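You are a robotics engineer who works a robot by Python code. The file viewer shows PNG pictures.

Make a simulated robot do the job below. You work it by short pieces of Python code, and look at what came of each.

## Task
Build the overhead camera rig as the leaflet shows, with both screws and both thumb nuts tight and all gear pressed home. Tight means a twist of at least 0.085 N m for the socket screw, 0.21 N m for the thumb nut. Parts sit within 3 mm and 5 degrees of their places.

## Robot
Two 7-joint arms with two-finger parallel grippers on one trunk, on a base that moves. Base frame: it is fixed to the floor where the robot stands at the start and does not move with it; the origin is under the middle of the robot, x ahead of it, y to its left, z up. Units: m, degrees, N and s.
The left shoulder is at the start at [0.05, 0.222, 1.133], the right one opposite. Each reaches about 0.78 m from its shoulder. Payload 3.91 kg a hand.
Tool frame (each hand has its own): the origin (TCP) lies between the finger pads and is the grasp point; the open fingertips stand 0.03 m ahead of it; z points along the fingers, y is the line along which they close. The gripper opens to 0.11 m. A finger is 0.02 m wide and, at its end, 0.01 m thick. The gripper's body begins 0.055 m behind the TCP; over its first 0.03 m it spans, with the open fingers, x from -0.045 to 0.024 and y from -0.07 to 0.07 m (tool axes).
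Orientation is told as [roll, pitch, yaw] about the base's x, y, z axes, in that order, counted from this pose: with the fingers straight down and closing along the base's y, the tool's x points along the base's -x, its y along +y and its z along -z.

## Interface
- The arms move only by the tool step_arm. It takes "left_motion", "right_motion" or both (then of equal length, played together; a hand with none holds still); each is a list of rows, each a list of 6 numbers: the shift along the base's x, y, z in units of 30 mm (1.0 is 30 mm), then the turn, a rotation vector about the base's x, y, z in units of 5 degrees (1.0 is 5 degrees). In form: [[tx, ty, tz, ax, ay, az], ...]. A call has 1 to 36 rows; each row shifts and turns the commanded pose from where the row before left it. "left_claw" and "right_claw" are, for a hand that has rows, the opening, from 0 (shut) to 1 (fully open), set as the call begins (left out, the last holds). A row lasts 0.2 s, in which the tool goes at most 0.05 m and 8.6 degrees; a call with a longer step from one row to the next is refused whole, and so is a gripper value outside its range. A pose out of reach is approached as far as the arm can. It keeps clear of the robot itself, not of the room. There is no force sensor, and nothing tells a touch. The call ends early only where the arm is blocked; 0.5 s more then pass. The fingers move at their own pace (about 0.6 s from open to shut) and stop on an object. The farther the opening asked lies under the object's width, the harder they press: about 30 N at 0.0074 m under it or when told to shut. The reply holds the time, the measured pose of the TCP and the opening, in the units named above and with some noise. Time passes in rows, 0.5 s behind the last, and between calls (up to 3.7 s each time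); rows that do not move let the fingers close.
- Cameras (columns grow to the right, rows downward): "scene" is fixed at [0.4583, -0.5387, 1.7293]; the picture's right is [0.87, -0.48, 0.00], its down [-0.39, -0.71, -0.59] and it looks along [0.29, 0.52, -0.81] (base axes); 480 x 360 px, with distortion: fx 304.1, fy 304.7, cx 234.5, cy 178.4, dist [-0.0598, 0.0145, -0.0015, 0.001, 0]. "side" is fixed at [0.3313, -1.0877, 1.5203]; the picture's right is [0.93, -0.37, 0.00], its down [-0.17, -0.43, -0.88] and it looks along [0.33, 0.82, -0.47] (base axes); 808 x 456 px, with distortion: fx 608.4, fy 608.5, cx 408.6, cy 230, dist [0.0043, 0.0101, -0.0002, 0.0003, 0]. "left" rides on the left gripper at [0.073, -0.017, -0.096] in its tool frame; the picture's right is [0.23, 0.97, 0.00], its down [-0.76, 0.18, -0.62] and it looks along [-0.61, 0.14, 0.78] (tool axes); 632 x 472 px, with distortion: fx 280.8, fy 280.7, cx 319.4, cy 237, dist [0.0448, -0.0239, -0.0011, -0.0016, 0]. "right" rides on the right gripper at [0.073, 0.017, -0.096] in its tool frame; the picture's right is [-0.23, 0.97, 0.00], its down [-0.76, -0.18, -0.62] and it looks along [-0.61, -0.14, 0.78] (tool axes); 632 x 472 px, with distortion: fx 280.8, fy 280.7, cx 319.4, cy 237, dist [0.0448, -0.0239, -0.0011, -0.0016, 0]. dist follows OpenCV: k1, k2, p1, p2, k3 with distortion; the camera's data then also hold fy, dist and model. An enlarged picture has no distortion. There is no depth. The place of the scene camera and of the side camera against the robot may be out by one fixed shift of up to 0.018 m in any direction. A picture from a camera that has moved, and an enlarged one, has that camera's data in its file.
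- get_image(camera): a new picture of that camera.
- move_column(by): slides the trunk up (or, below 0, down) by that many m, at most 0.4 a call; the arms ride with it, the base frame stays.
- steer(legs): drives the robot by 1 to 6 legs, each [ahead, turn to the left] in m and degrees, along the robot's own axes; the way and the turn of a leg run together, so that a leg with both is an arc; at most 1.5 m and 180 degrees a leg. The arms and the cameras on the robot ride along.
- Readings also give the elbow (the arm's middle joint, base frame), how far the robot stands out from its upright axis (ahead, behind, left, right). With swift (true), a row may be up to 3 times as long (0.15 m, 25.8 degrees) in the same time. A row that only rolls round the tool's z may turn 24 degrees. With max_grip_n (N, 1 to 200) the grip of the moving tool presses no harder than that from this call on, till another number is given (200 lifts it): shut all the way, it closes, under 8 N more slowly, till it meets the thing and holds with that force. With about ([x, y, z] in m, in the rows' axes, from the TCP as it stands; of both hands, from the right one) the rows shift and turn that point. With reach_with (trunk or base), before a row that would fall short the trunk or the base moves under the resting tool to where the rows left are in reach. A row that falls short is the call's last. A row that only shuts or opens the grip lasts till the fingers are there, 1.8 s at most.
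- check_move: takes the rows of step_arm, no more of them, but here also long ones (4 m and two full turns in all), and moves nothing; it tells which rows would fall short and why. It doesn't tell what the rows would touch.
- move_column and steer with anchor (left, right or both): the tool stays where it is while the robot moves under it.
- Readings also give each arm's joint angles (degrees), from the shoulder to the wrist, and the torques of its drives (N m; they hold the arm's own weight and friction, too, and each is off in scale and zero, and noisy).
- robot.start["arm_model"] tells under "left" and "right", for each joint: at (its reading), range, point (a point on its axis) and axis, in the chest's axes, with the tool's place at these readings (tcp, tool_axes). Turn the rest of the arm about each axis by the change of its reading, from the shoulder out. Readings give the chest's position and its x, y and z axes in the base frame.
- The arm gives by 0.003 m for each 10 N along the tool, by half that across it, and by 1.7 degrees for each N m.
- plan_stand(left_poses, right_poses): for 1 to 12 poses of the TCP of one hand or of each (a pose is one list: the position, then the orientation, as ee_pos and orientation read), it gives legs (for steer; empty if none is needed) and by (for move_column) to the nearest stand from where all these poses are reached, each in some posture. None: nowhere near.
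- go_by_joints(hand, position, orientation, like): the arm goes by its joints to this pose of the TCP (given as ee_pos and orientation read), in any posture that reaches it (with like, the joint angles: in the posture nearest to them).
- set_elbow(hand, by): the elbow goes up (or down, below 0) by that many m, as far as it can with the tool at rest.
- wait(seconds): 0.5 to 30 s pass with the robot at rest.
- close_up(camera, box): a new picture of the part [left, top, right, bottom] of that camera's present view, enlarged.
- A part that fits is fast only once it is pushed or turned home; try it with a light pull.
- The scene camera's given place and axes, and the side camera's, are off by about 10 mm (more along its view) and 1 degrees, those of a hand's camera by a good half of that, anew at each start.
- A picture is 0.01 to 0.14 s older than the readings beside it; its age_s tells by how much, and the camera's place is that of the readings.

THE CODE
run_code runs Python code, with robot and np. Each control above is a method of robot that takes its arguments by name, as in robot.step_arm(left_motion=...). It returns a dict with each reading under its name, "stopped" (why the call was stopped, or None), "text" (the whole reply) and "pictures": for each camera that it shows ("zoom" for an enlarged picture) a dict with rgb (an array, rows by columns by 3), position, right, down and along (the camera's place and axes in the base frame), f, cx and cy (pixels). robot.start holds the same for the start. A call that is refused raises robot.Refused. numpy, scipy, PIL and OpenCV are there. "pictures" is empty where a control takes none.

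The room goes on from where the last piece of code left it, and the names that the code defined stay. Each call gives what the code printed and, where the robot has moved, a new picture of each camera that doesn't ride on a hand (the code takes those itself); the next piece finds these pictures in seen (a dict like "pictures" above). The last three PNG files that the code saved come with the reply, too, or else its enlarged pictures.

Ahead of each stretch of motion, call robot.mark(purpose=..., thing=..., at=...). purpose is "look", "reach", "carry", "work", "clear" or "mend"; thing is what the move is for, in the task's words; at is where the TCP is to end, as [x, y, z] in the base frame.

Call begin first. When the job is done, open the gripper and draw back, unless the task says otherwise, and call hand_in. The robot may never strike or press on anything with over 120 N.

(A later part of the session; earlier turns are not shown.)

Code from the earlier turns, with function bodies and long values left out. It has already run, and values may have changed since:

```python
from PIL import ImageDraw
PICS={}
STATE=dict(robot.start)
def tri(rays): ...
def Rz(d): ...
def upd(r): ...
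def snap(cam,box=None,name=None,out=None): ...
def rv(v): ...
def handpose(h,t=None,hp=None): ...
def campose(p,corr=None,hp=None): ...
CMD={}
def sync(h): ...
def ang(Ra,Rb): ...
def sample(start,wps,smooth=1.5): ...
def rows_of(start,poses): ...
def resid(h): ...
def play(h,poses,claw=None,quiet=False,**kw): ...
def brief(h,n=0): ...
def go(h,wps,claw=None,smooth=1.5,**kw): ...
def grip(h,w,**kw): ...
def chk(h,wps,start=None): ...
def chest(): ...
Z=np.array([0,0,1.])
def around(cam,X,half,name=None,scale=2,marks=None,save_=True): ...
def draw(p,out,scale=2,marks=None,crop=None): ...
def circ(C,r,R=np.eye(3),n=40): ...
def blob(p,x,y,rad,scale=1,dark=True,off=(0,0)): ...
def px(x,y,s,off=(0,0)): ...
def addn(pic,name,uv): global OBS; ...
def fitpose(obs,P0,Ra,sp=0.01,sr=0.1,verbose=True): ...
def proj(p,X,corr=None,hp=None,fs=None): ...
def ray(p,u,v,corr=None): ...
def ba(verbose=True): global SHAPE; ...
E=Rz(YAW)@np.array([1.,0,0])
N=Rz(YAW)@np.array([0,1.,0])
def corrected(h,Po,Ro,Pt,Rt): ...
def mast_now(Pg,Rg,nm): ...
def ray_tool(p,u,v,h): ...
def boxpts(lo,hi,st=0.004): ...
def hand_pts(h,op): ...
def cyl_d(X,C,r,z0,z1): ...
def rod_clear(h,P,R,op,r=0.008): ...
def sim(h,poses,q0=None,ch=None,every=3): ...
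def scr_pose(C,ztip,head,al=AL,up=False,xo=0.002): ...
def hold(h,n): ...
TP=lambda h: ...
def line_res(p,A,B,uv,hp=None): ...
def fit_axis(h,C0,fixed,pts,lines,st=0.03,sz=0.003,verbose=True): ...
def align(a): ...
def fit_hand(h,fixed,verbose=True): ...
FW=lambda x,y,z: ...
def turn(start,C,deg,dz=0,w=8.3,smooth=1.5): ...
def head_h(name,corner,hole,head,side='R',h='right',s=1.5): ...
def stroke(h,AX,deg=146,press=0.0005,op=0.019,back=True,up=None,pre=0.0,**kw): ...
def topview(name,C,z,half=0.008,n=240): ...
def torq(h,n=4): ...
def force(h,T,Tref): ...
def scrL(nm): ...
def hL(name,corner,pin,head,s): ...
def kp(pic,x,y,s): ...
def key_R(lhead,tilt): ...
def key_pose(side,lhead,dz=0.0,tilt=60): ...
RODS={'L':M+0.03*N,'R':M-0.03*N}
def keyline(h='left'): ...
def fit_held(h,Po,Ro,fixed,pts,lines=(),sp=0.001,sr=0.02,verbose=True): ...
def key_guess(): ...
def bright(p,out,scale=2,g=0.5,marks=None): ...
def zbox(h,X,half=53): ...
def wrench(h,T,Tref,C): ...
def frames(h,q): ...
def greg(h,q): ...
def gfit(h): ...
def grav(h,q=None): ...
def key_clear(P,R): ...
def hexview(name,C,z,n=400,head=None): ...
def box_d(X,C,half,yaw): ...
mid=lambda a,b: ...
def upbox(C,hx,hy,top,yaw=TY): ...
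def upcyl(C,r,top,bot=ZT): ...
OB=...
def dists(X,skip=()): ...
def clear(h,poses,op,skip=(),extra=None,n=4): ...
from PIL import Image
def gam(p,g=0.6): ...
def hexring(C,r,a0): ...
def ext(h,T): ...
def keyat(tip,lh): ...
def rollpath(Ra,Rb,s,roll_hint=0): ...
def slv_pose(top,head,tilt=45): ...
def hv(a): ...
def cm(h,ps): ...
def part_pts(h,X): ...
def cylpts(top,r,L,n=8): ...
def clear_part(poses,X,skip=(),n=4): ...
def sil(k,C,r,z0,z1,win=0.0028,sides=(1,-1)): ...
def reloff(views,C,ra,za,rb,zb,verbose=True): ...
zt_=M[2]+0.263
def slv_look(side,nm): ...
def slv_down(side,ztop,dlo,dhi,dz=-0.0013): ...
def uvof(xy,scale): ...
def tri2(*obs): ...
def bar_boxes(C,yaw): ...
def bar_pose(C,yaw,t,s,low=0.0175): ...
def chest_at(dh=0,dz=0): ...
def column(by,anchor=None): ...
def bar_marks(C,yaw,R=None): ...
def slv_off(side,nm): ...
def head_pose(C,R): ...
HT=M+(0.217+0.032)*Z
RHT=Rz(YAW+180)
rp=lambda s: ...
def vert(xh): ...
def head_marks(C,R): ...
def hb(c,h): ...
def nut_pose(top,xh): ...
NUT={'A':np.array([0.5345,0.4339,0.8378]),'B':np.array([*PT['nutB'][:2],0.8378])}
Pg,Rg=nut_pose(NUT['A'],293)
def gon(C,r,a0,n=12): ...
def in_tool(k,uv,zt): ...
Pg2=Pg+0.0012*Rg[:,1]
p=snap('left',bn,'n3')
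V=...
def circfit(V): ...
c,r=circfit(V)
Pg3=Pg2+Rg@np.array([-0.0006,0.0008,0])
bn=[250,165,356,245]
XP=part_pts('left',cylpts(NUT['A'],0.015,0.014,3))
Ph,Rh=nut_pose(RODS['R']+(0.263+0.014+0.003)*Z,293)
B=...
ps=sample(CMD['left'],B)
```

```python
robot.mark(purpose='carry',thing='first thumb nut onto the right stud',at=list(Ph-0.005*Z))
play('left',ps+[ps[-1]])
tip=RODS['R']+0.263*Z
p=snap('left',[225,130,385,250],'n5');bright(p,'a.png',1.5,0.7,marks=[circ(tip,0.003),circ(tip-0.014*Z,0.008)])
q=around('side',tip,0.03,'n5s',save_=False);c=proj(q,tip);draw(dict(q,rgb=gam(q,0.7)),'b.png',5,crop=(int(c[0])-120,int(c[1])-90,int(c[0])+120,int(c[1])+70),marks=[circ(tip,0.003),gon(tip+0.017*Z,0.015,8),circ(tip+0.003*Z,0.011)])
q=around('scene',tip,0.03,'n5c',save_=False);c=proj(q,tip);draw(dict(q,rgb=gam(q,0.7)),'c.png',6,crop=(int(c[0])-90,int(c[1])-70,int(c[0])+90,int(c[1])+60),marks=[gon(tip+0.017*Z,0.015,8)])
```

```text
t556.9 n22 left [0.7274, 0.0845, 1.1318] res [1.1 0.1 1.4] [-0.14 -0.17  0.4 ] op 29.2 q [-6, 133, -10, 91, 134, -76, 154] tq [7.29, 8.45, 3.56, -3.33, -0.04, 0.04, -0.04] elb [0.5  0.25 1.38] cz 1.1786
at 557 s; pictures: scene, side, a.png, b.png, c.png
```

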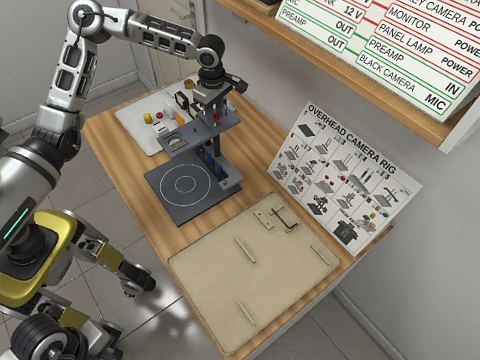

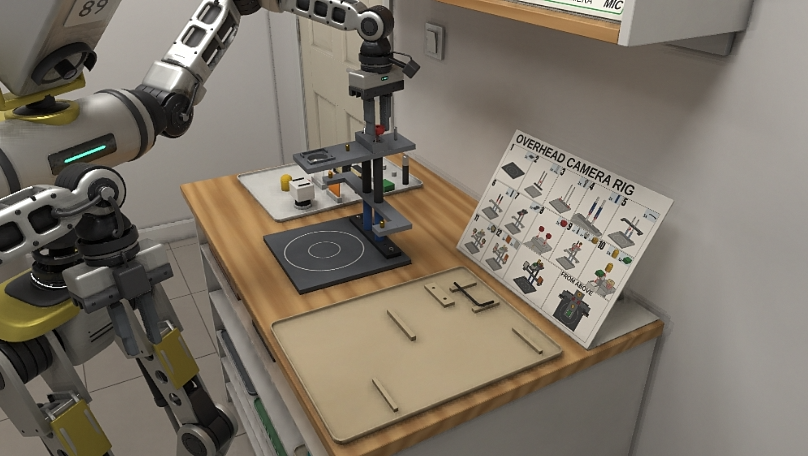

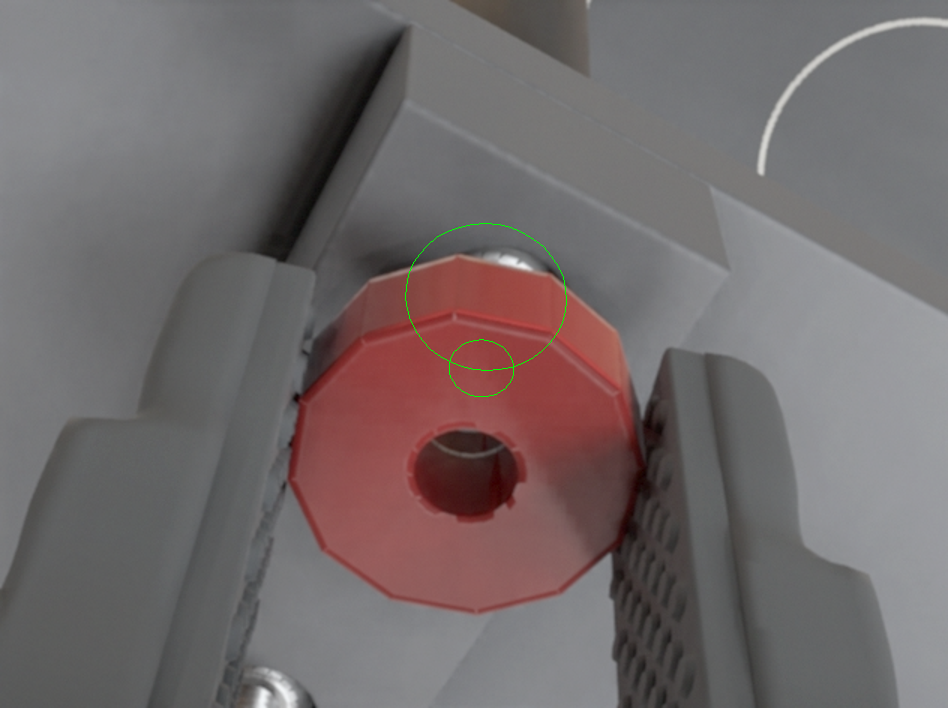

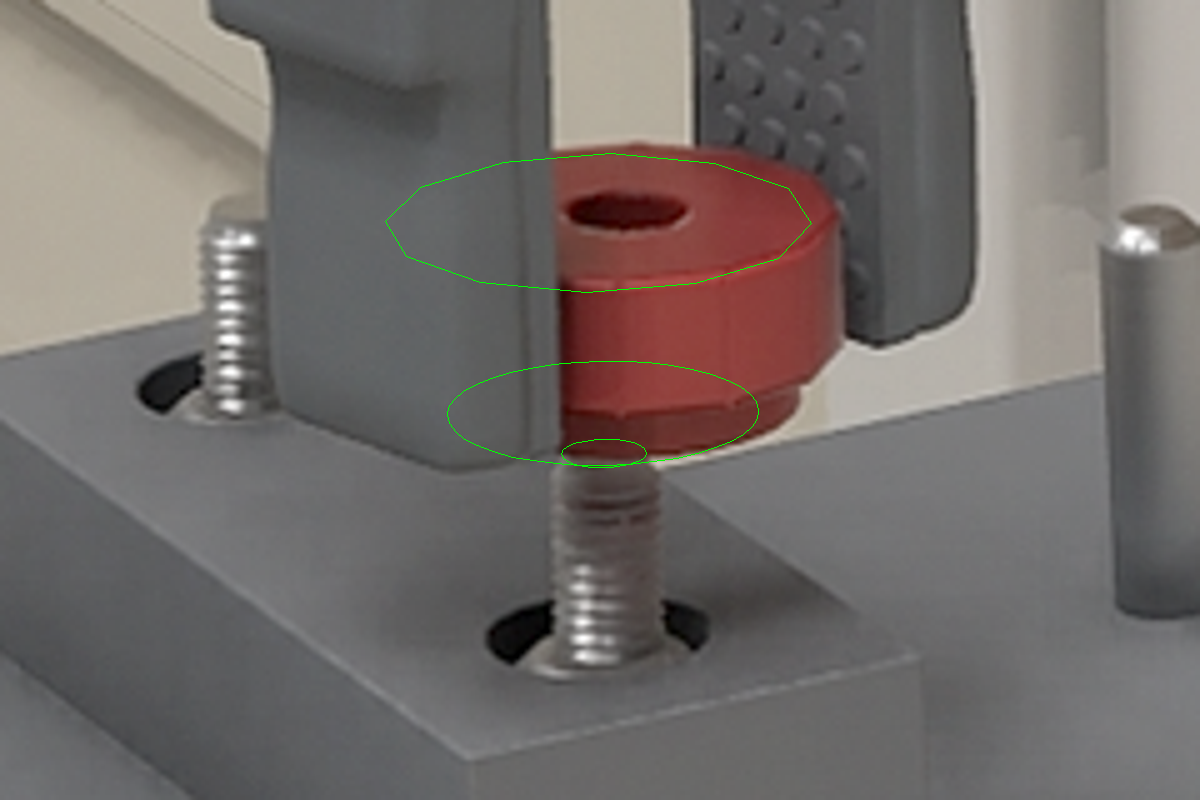

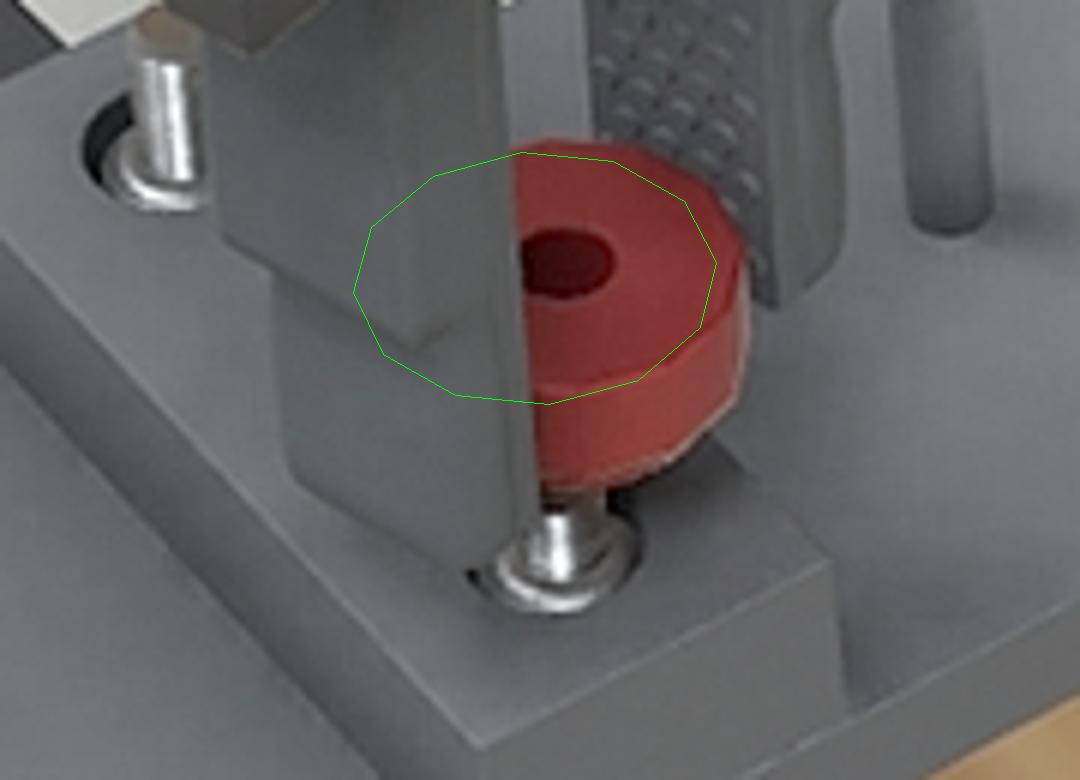

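```python
tl=RODS['L']+0.263*Z
p=snap('left',[205,200,345,305],'n6');bright(p,'a.png',1.5,0.7,marks=[circ(tl,0.003),circ(tl-0.002*Z,0.004),circ(tl-0.0145*Z,0.0055)])
def cropuv(k,X,sc,dx,dy,xy):
    c=proj(PICS[k],X);return np.array(xy)/sc+np.array([int(c[0])-dx,int(c[1])-dy])-0.5
r1=ray(PICS['n5s'],*cropuv('n5s',tip,5,120,90,(628,212)));r2=ray(PICS['n5c'],*cropuv('n5c',tip,6,90,70,(562,263)))
X=tri([r1,r2]);print('nut top - tip',np.round((X-tip)*1000,2))
r1=ray(PICS['n5s'],*cropuv('n5s',tip,5,120,90,(247,207)));r2=ray(PICS['n5c'],*cropuv('n5c',tip,6,90,70,(166,30)))
print('left tip - model',np.round((tri([r1,r2])-tl)*1000,2))
V=np.array([in_tool('n5',uvof(v,1.5),0.019) for v in[(455,313),(552,333),(619,390),(644,465),(560,596),(478,613),(392,598),(324,550),(290,474),(300,399),(362,339)]]);print(circfit(V))
```

```text
nut top - tip [ 2.34 -0.02 17.52]
left tip - model [-0.2  -0.33  0.33]
(array([-0.0002,  0.0004]), np.float64(0.01494449845072845))
at 557 s; pictures: a.png
```

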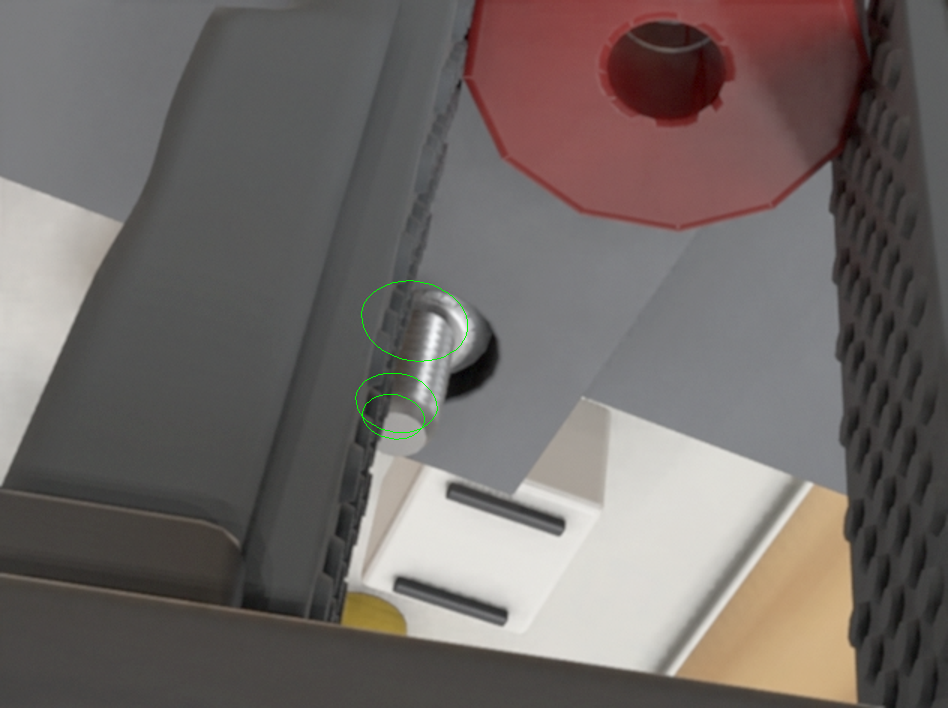

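```python
C,a=fit_axis('left',tip+0.017*Z,[('n6',tl,uvof((400,434),1.5))],[('n5s',0,cropuv('n5s',tip,5,120,90,(628,212))),('n5c',0,cropuv('n5c',tip,6,90,70,(562,263))),('n5',0,uvof((466,473),1.5))],[],st=0.005)
Ph_,Rh_=handpose('left');print('nut in tool',Rh_.T@(C-Ph_)*1000,'nut-tip',(C-tip)*1000)
for k in('n5s','n5c'): print(np.round(np.array(sil(k,RODS['R'],0.0039,zt_-.011,zt_-.006,win=0.001)[1:])*1000,2))
```

```text
part d(E,N,Z) mm [ 2.04 -0.87  0.74] sd [0.14 0.29 0.28] lean deg [0. 0.] sd [0.29 0.29] hand-cmd [ 2.22 -0.34  0.2 ] res [-0.1 -0.4  0.5 -0.1 -0.2  0.8 -0.   0.2]
nut in tool [ 0.153   0.231  18.4658] nut-tip [ 2.1308 -0.624  17.7378]
[-0.05  3.7 ]
[0.37 4.07]
at 557 s; pictures: none, as the robot has not moved
```

```python
T0=torq('left',2)
P,R=CMD['left'];d=np.array([-0.0020,0.0005,0]);PN=P+d-0.0037*Z  # nut's underside level with the stud's tip
play('left',[(P+d,R),(P+d-0.001*Z,R),(PN+0.001*Z,R),(PN-0.0005*Z,R),(PN-0.002*Z,R)])
T1=torq('left',2);force('left',T1,T0)
def nut_look(side,nm,show=True):
    tip=RODS[side]+0.263*Z
    q=around('side',tip,0.03,nm+'s',save_=False);c=proj(q,tip);p=snap('left',bn,nm)
    A=np.array(Image.fromarray(gam(q,0.7)).crop((int(c[0])-80,int(c[1])-65,int(c[0])+80,int(c[1])+53)).resize((960,708),Image.BICUBIC))
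    im=Image.fromarray(np.hstack([A,np.array(Image.fromarray(gam(p,0.7)).resize((948,708),Image.BICUBIC))]));d=ImageDraw.Draw(im)
    for z in range(0,21,2):
        u=(proj(q,tip+(z-4)*0.001*Z)+0.5-np.array([int(c[0])-80,int(c[1])-65]))*6;d.line([u[0]-(12 if z%10==4 else 5),u[1],u[0]+(12 if z%10==4 else 5),u[1]],fill=(0,255,0))
    im.save(nm+'.png')
nut_look('R','n7')
```

```text
left J7 [-0.01  0.  ] mean [ 6.92   9.125  3.71  -3.415  0.005  0.01  -0.005]
t559.4 n5 left [0.7258, 0.0835, 1.125] res [ 1.5 -1.4  0.3] [-0.11 -0.26  0.4 ] op 29.2 q [-6, 133, -11, 92, 134, -75, 154] tq [6.22, 8.45, 3.9, -3.62, 0.11, -0.12, -0.03] elb [0.5  0.26 1.38] cz 1.1786
left J7 [-0.01 -0.01] mean [ 6.785  8.98   3.725 -3.385  0.015  0.015 -0.01 ]
force of the hand [ 0.  -0.1 -0.3]
at 560 s; pictures: scene, side, n7.png
```

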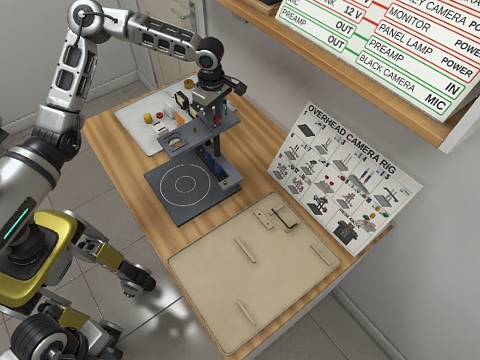

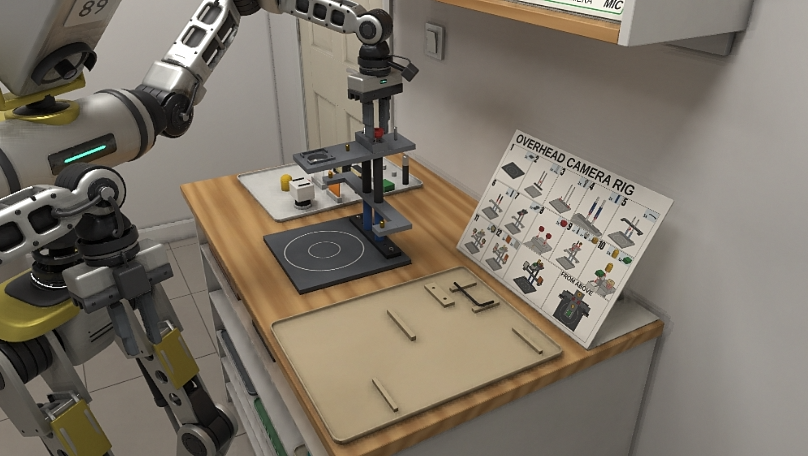

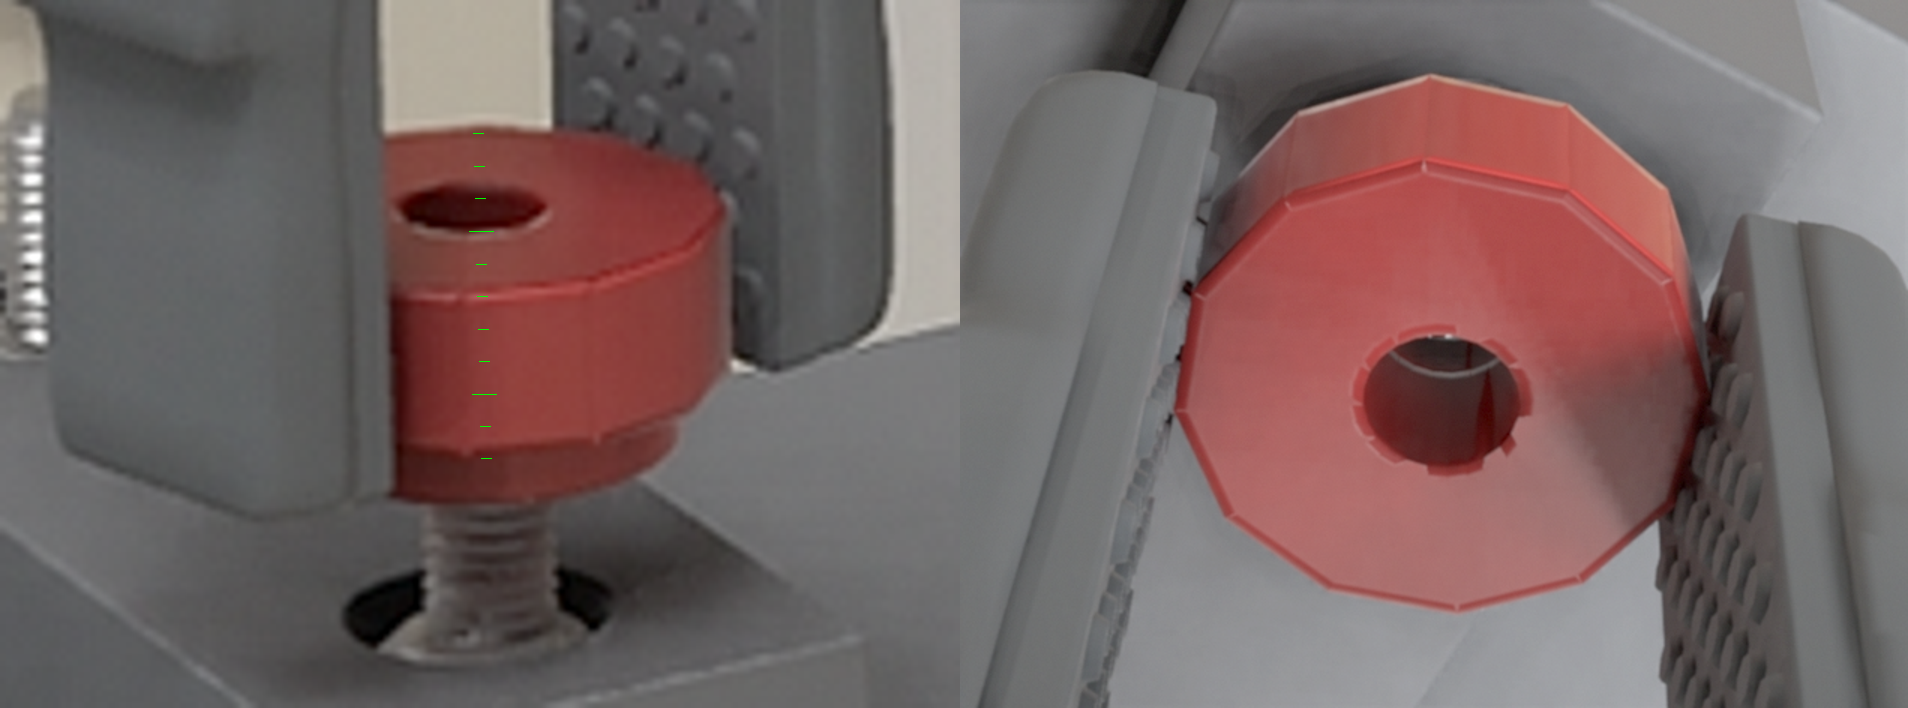

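```python
PN=PN+0.0003*np.array([0.95,-0.32,0])+0.0005*Z
play('left',[(PN-k*0.001*Z,R) for k in (3.5,4.5,5.5)])
T1=torq('left',2);force('left',T1,T0);nut_look('R','n8')
```

```text
t561.2 n3 left [0.7256, 0.0836, 1.1237] res [ 1.  -1.2  2. ] [-0.05 -0.13  0.4 ] op 29.2 q [-6, 132, -11, 92, 133, -75, 154] tq [7.18, 8.98, 3.47, -3.16, -0.11, 0.1, 0.05] elb [0.5  0.26 1.37] cz 1.1786
left J7 [0. 0.] mean [ 6.835  9.265  3.765 -3.45  -0.025  0.025  0.   ]
force of the hand [0.1 0.  0.1]
at 562 s; pictures: scene, side, n8.png
```

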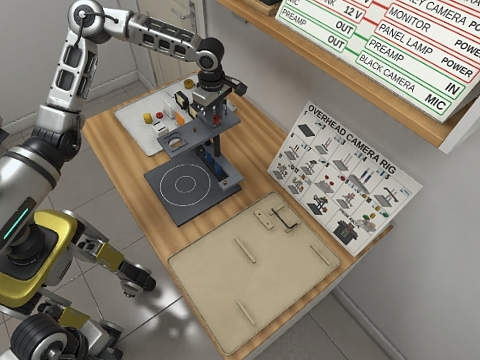

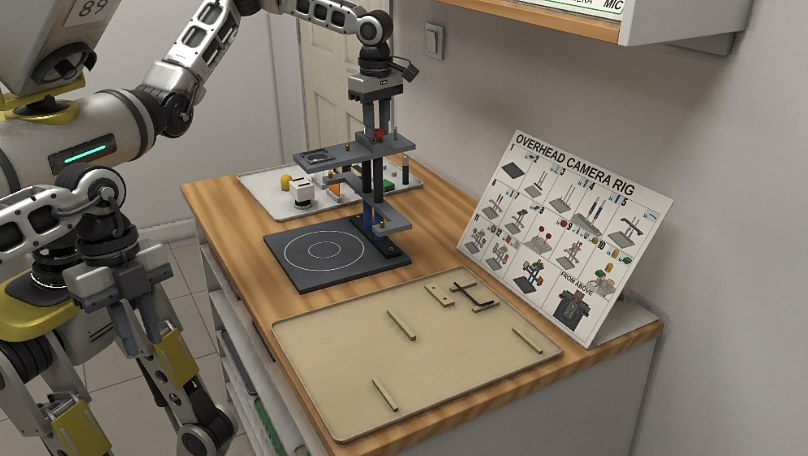

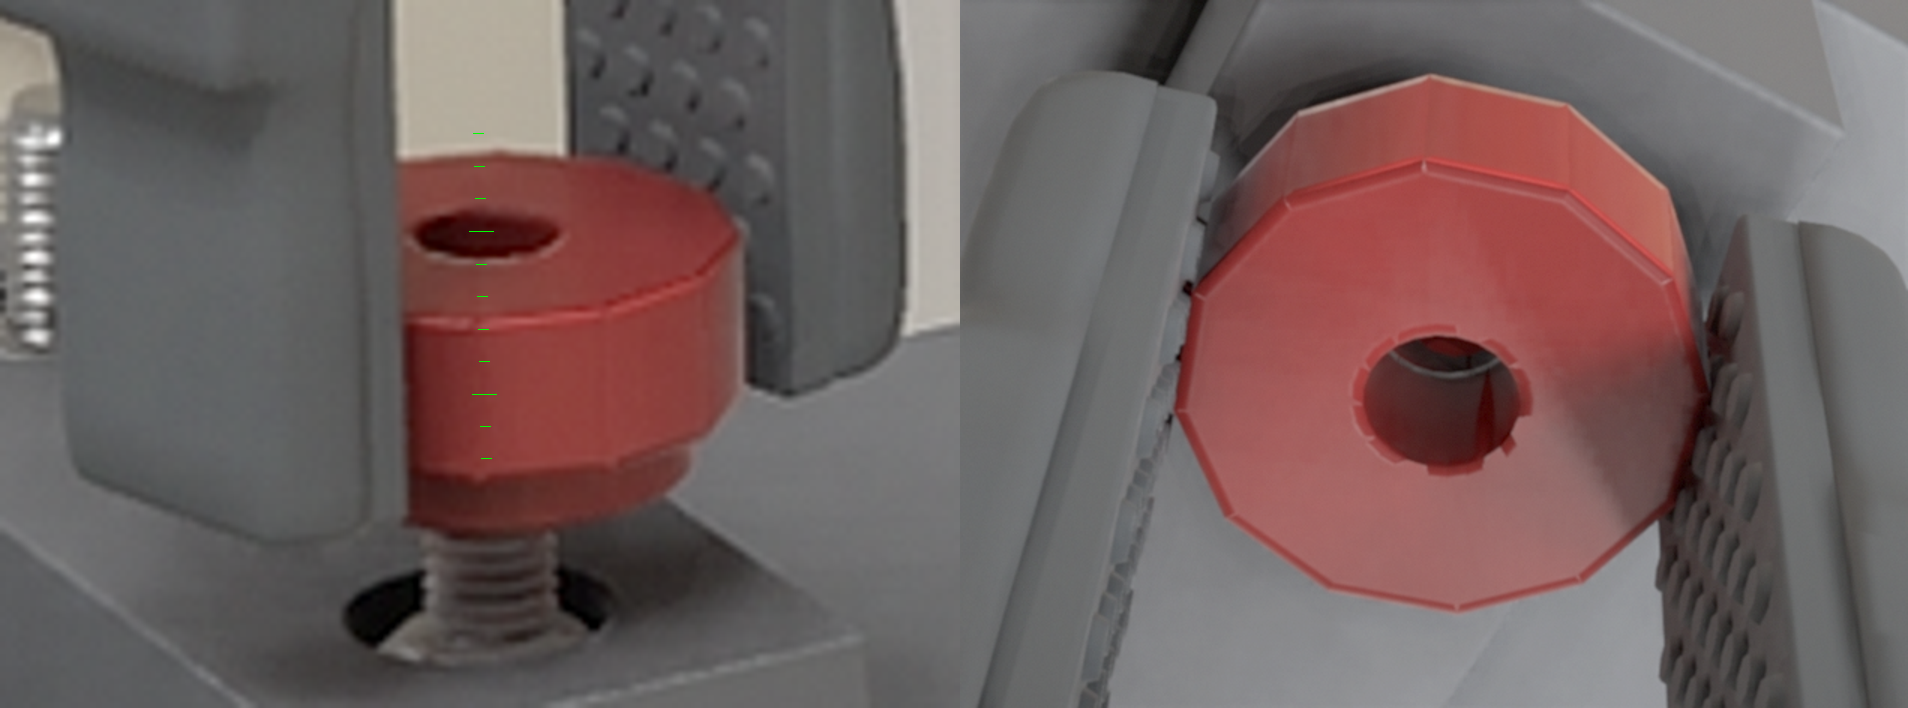

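```python
play('left',[(PN-k*0.001*Z,R) for k in (7,8,9)])
T1=torq('left',2);force('left',T1,T0);nut_look('R','n9')
```

```text
t563.1 n3 left [0.7259, 0.0852, 1.1194] res [1.3 0.4 1.2] [-0.14 -0.17  0.4 ] op 28.7 q [-6, 132, -11, 92, 133, -74, 154] tq [6.42, 8.47, 3.75, -3.03, -0.09, 0.08, 0.04] elb [0.5  0.26 1.37] cz 1.1786
left J7 [0.02 0.01] mean [ 7.12   8.95   3.765 -3.48  -0.075 -0.04   0.015]
force of the hand [0.  0.3 0.3]
at 564 s; pictures: scene, side, n9.png
```

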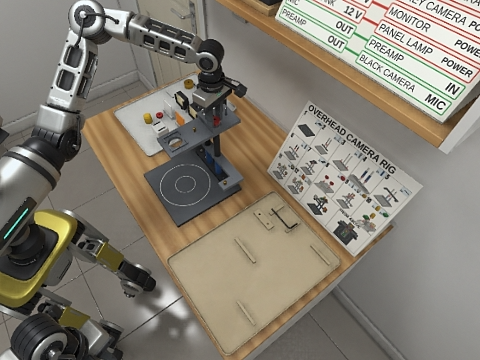

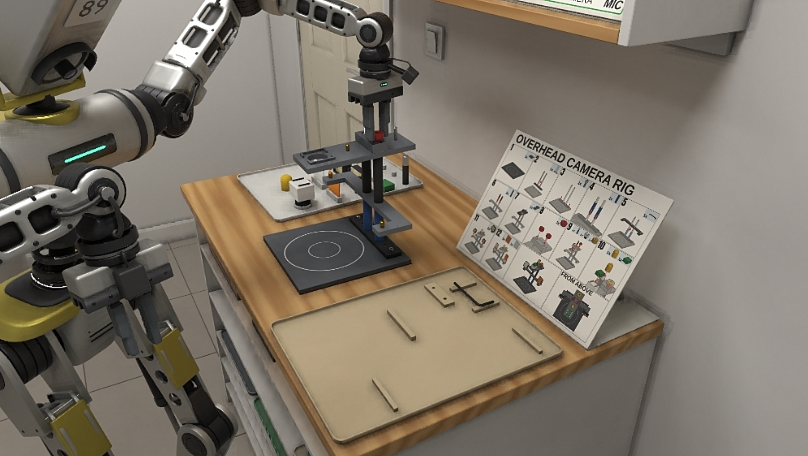

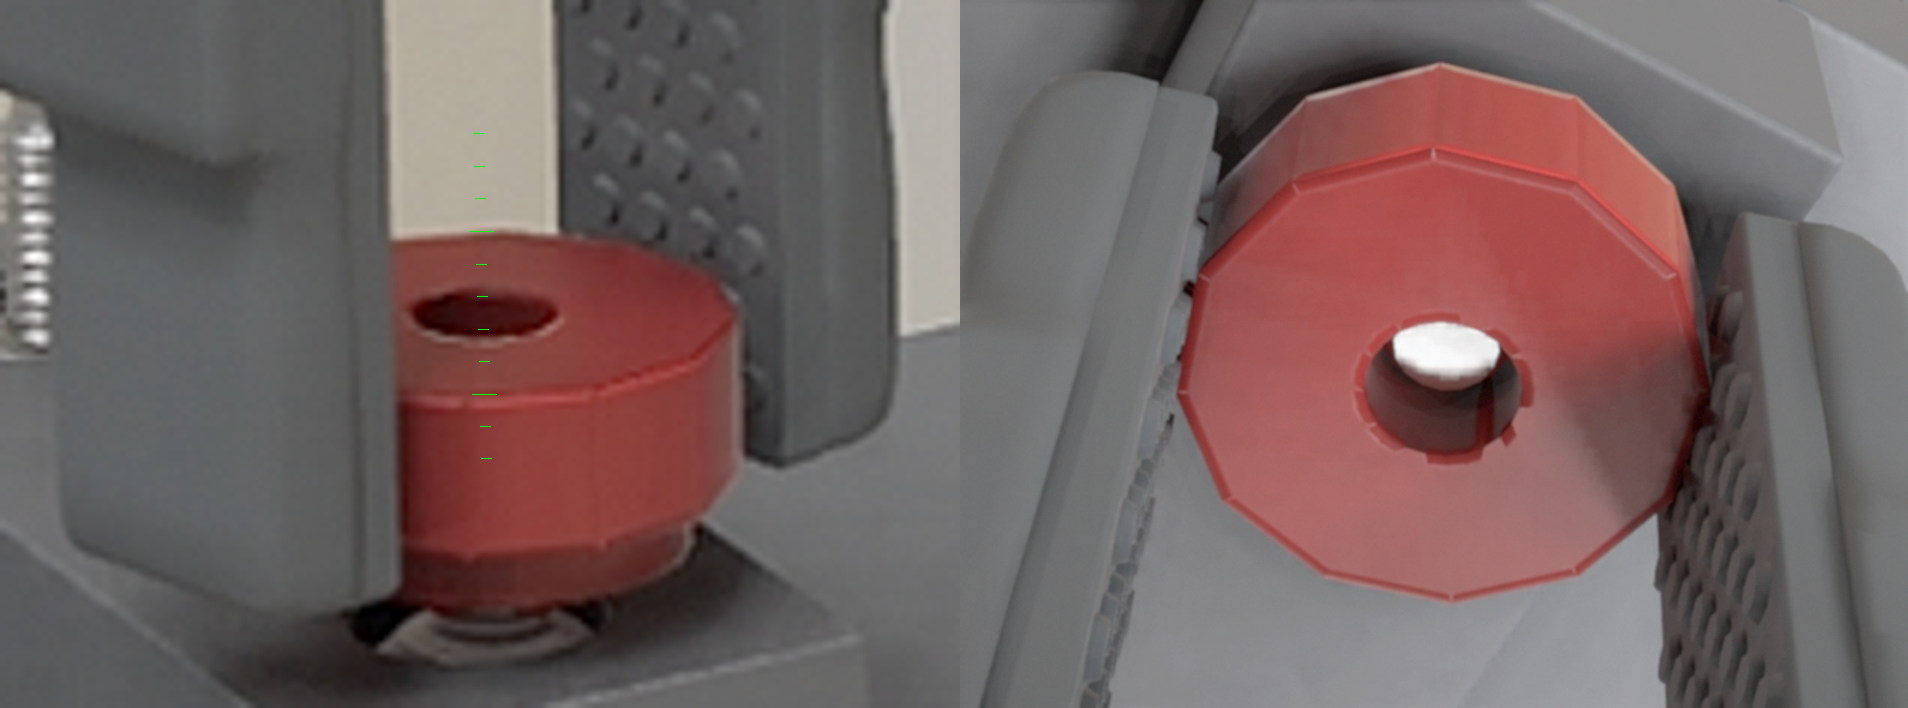

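```python
def roll(start,deg,dz=0,w=23.5):
    "turn about the tool's own axis (upright tool): deg<0 is clockwise from above"
    P,R=start;n=int(np.ceil(abs(deg)/w+0.6));T=n-0.6;out=[]
    for i in range(1,n+1):
        s=np.clip((i-np.linspace(0,0.6,9))/T,0,1).mean();out.append((P+dz*s*Z,Rz(deg*s)@R))
    return out
ps=roll(CMD['left'],-315,-0.0011);cm('left',ps);sim('left',ps,every=4)
robot.mark(purpose='work',thing='first thumb nut (screw down)',at=list(ps[-1][0]))
try: play('left',ps)
except robot.Refused as e: print('refused',e)
print({k:v for k,v in STATE.items() if 'allow' in k})
nut_look('R','n10')
```

```text
check (x1): every row is in reach
0 [ -5. 129.  -9.  92. 130. -77. 140.] err 0.0 elb [0.51 0.27 1.36] wr [0.72 0.08 1.31]
4 [ -4. 117.   3.  92. 117. -87.  60.] err 0.0 elb [0.53 0.29 1.31] wr [0.72 0.08 1.31]
8 [ -7. 109.  12.  92. 110. -94. -24.] err 0.0 elb [0.54 0.3  1.28] wr [0.72 0.08 1.31]
12 [ -10.  106.   20.   92.  106.  -98. -111.] err 0.0 elb [0.54 0.3  1.26] wr [0.72 0.08 1.31]
14 [ -11.  105.   22.   92.  105.  -99. -148.] err 0.0 elb [0.54 0.3  1.26] wr [0.72 0.08 1.31]
t567.5 n15 left [0.726, 0.0844, 1.1179] res [ 1.4 -0.4  0.8] [-0.09  0.04  0.3 ] op 28.6 q [-12, 105, 22, 92, 105, -99, -147] tq [7.36, 9.91, 5.6, -1.37, -0.44, 0.32, -0.03] elb [0.55 0.31 1.26] cz 1.179
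{"right joints allow a turn about the tool's z of": [80.0, -260.0], "left joints allow a turn about the tool's z of": [20.0, -340.0]}
at 567 s; pictures: scene, side, n10.png
```

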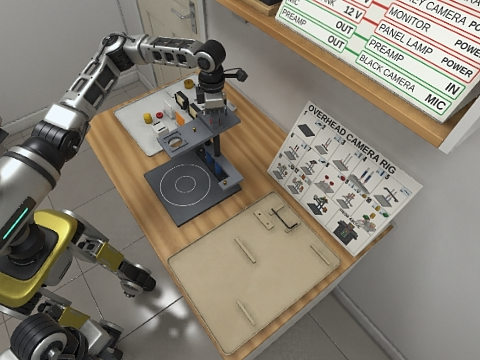

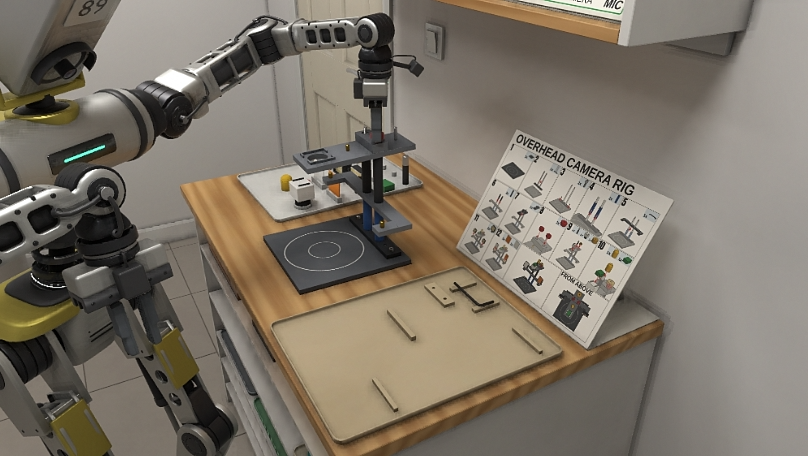

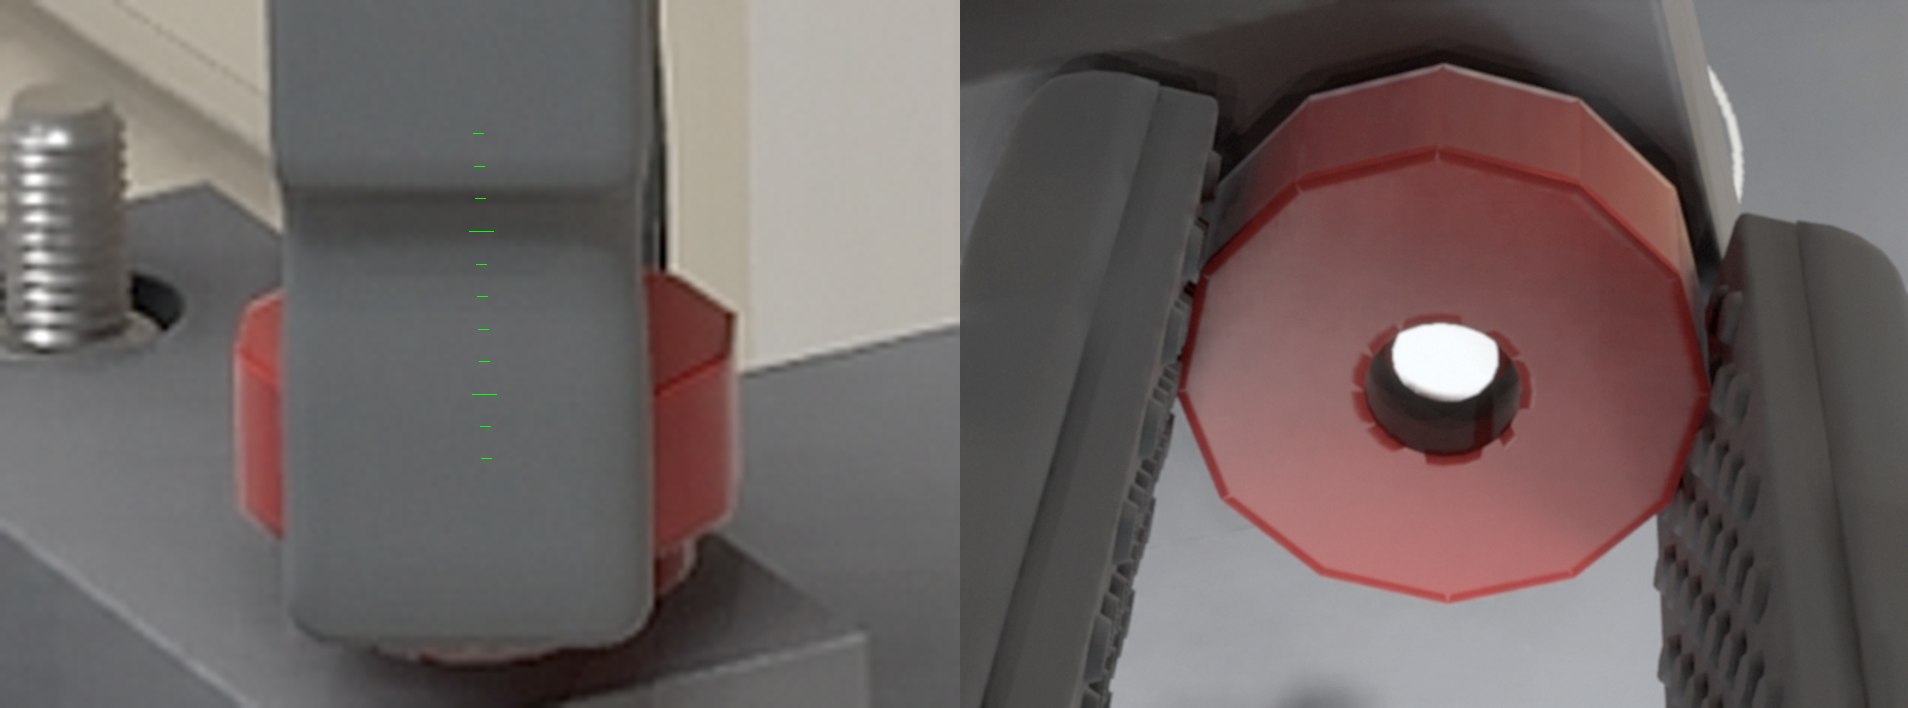

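```python
def nut_stroke(deg=330,back=330,w=0.0255,rate=23.5):
    if back: play('left',hold('left',1)+roll(CMD['left'],back),claw=0.039,quiet=True,max_grip_n=200)
    play('left',hold('left',2)+roll(CMD['left'],-deg,-0.00125*deg/360,rate),claw=w)
nut_stroke();nut_look('R','n11');nut_stroke();nut_look('R','n12')
```

```text
t575.5 n17 left [0.7251, 0.0846, 1.1168] res [ 0.5 -0.2  0.9] [ 0.04  0.09 -0.1 ] op 28.4 q [-12, 104, 22, 92, 105, -99, -148] tq [5.92, 10.5, 4.95, -1.44, -0.43, -0.25, -0.08] elb [0.55 0.3  1.26] cz 1.1794
t583.4 n17 left [0.7258, 0.0839, 1.1139] res [ 1.2 -0.9 -0.9] [-0.13 -0.06  0.2 ] op 28.2 q [-12, 104, 22, 93, 104, -99, -147] tq [7.19, 9.83, 5.1, -1.32, -0.16, -0.01, -0.02] elb [0.54 0.31 1.26] cz 1.181
at 583 s; pictures: scene, side, n11.png, n12.png
```

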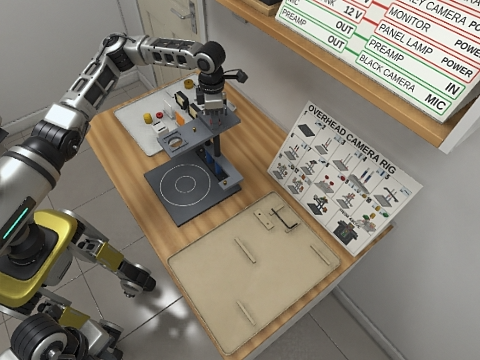

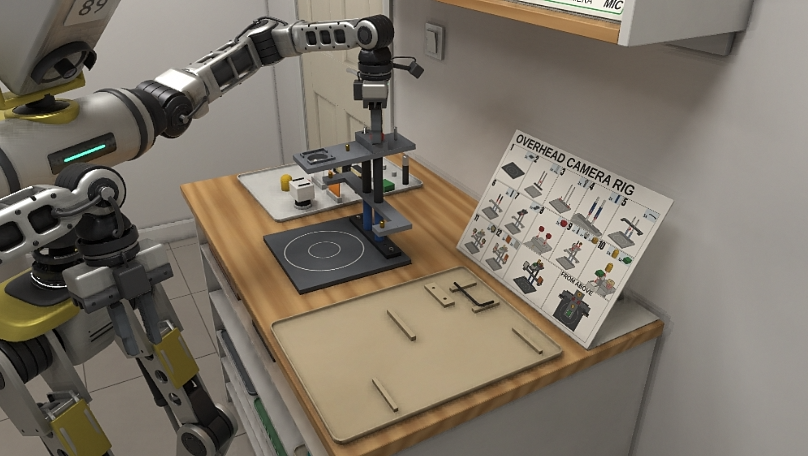

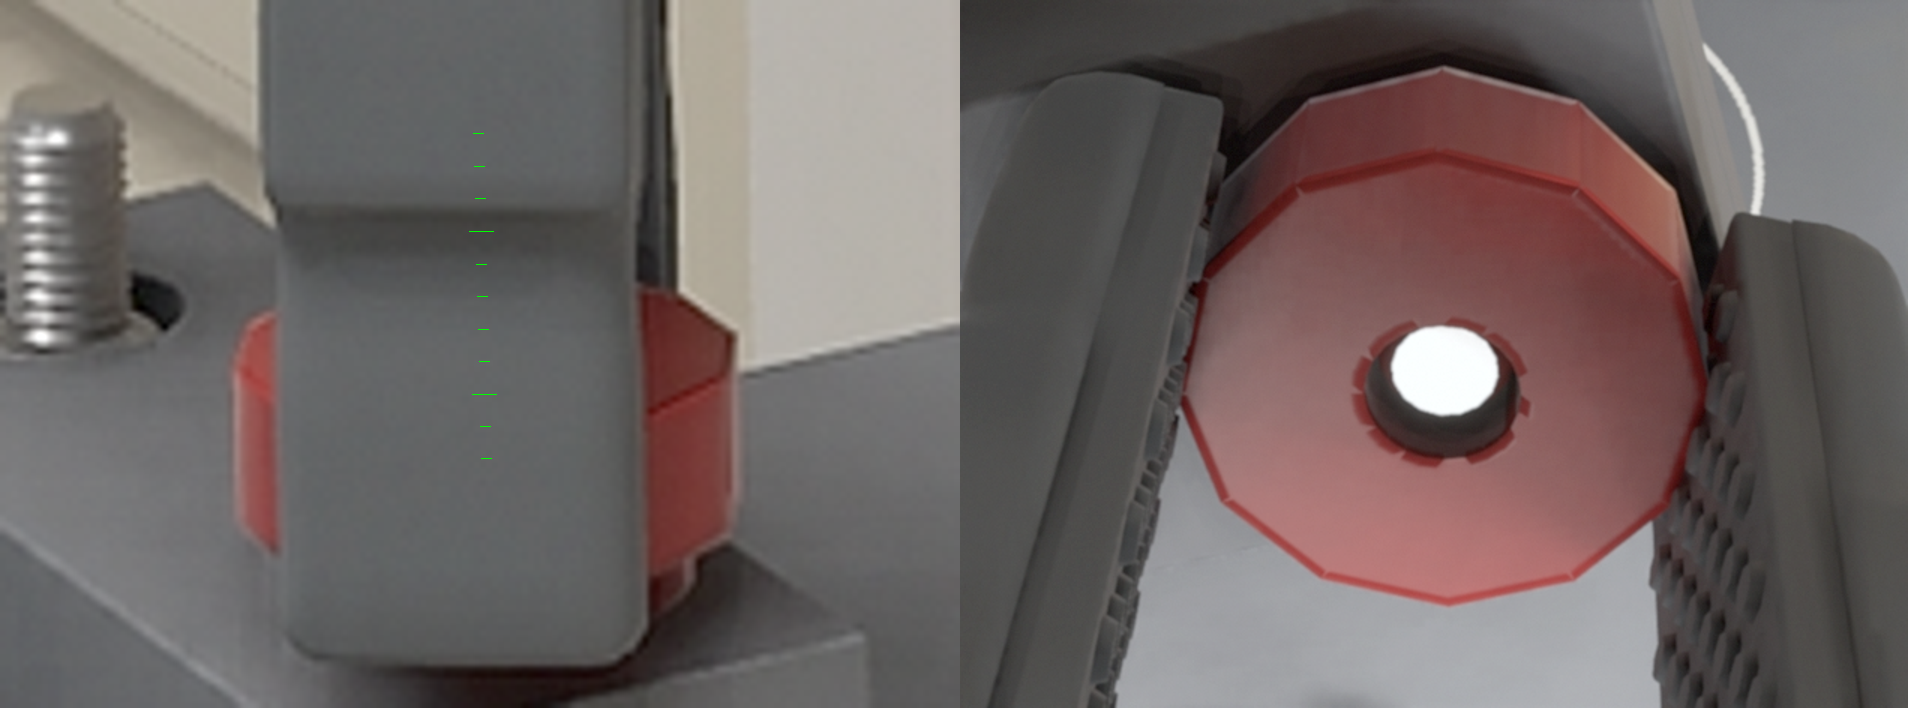

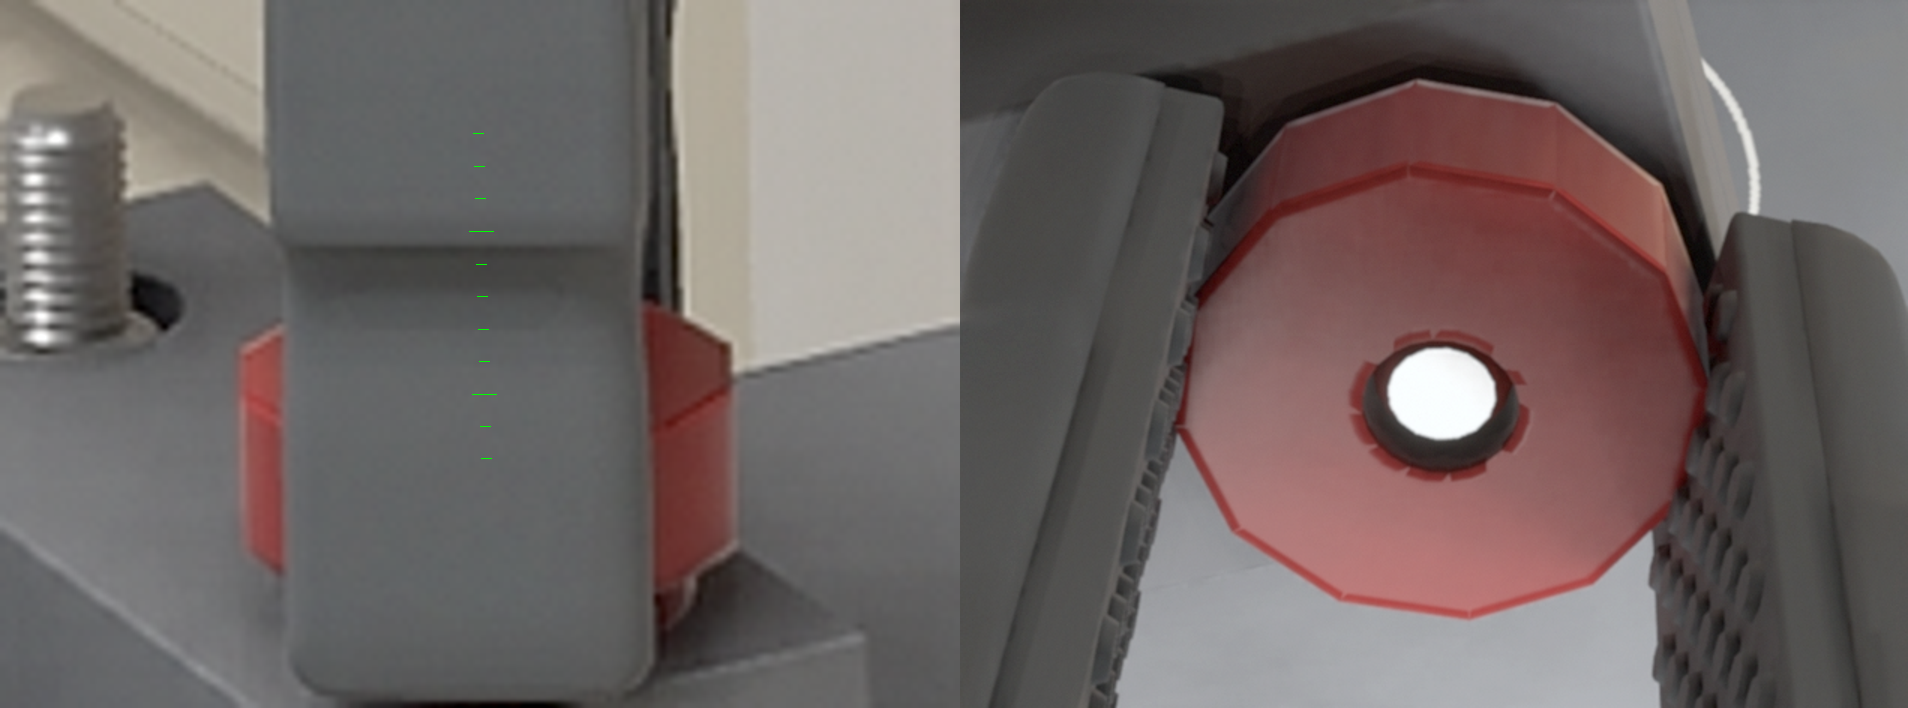

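```python
nut_stroke();T1=torq('left',2);nut_look('R','n13')
q=around('side',HT-0.03*E,0.135,'h10s',save_=False);bright(q,'b.png',1.6,0.8,marks=head_marks(HT,RHT))
```

```text
t591.3 n17 left [0.7265, 0.0834, 1.1124] res [ 1.9 -1.4 -1.3] [-0.26 -0.11  0.2 ] op 28.0 q [-11, 104, 22, 93, 104, -99, -147] tq [6.27, 8.91, 4.28, -0.79, -0.09, -0.23, -0.01] elb [0.55 0.31 1.25] cz 1.1784
left J7 [0. 0.] mean [ 5.89   9.19   4.365 -0.845  0.05  -0.14   0.   ]
at 592 s; pictures: scene, side, n13.png, b.png
```

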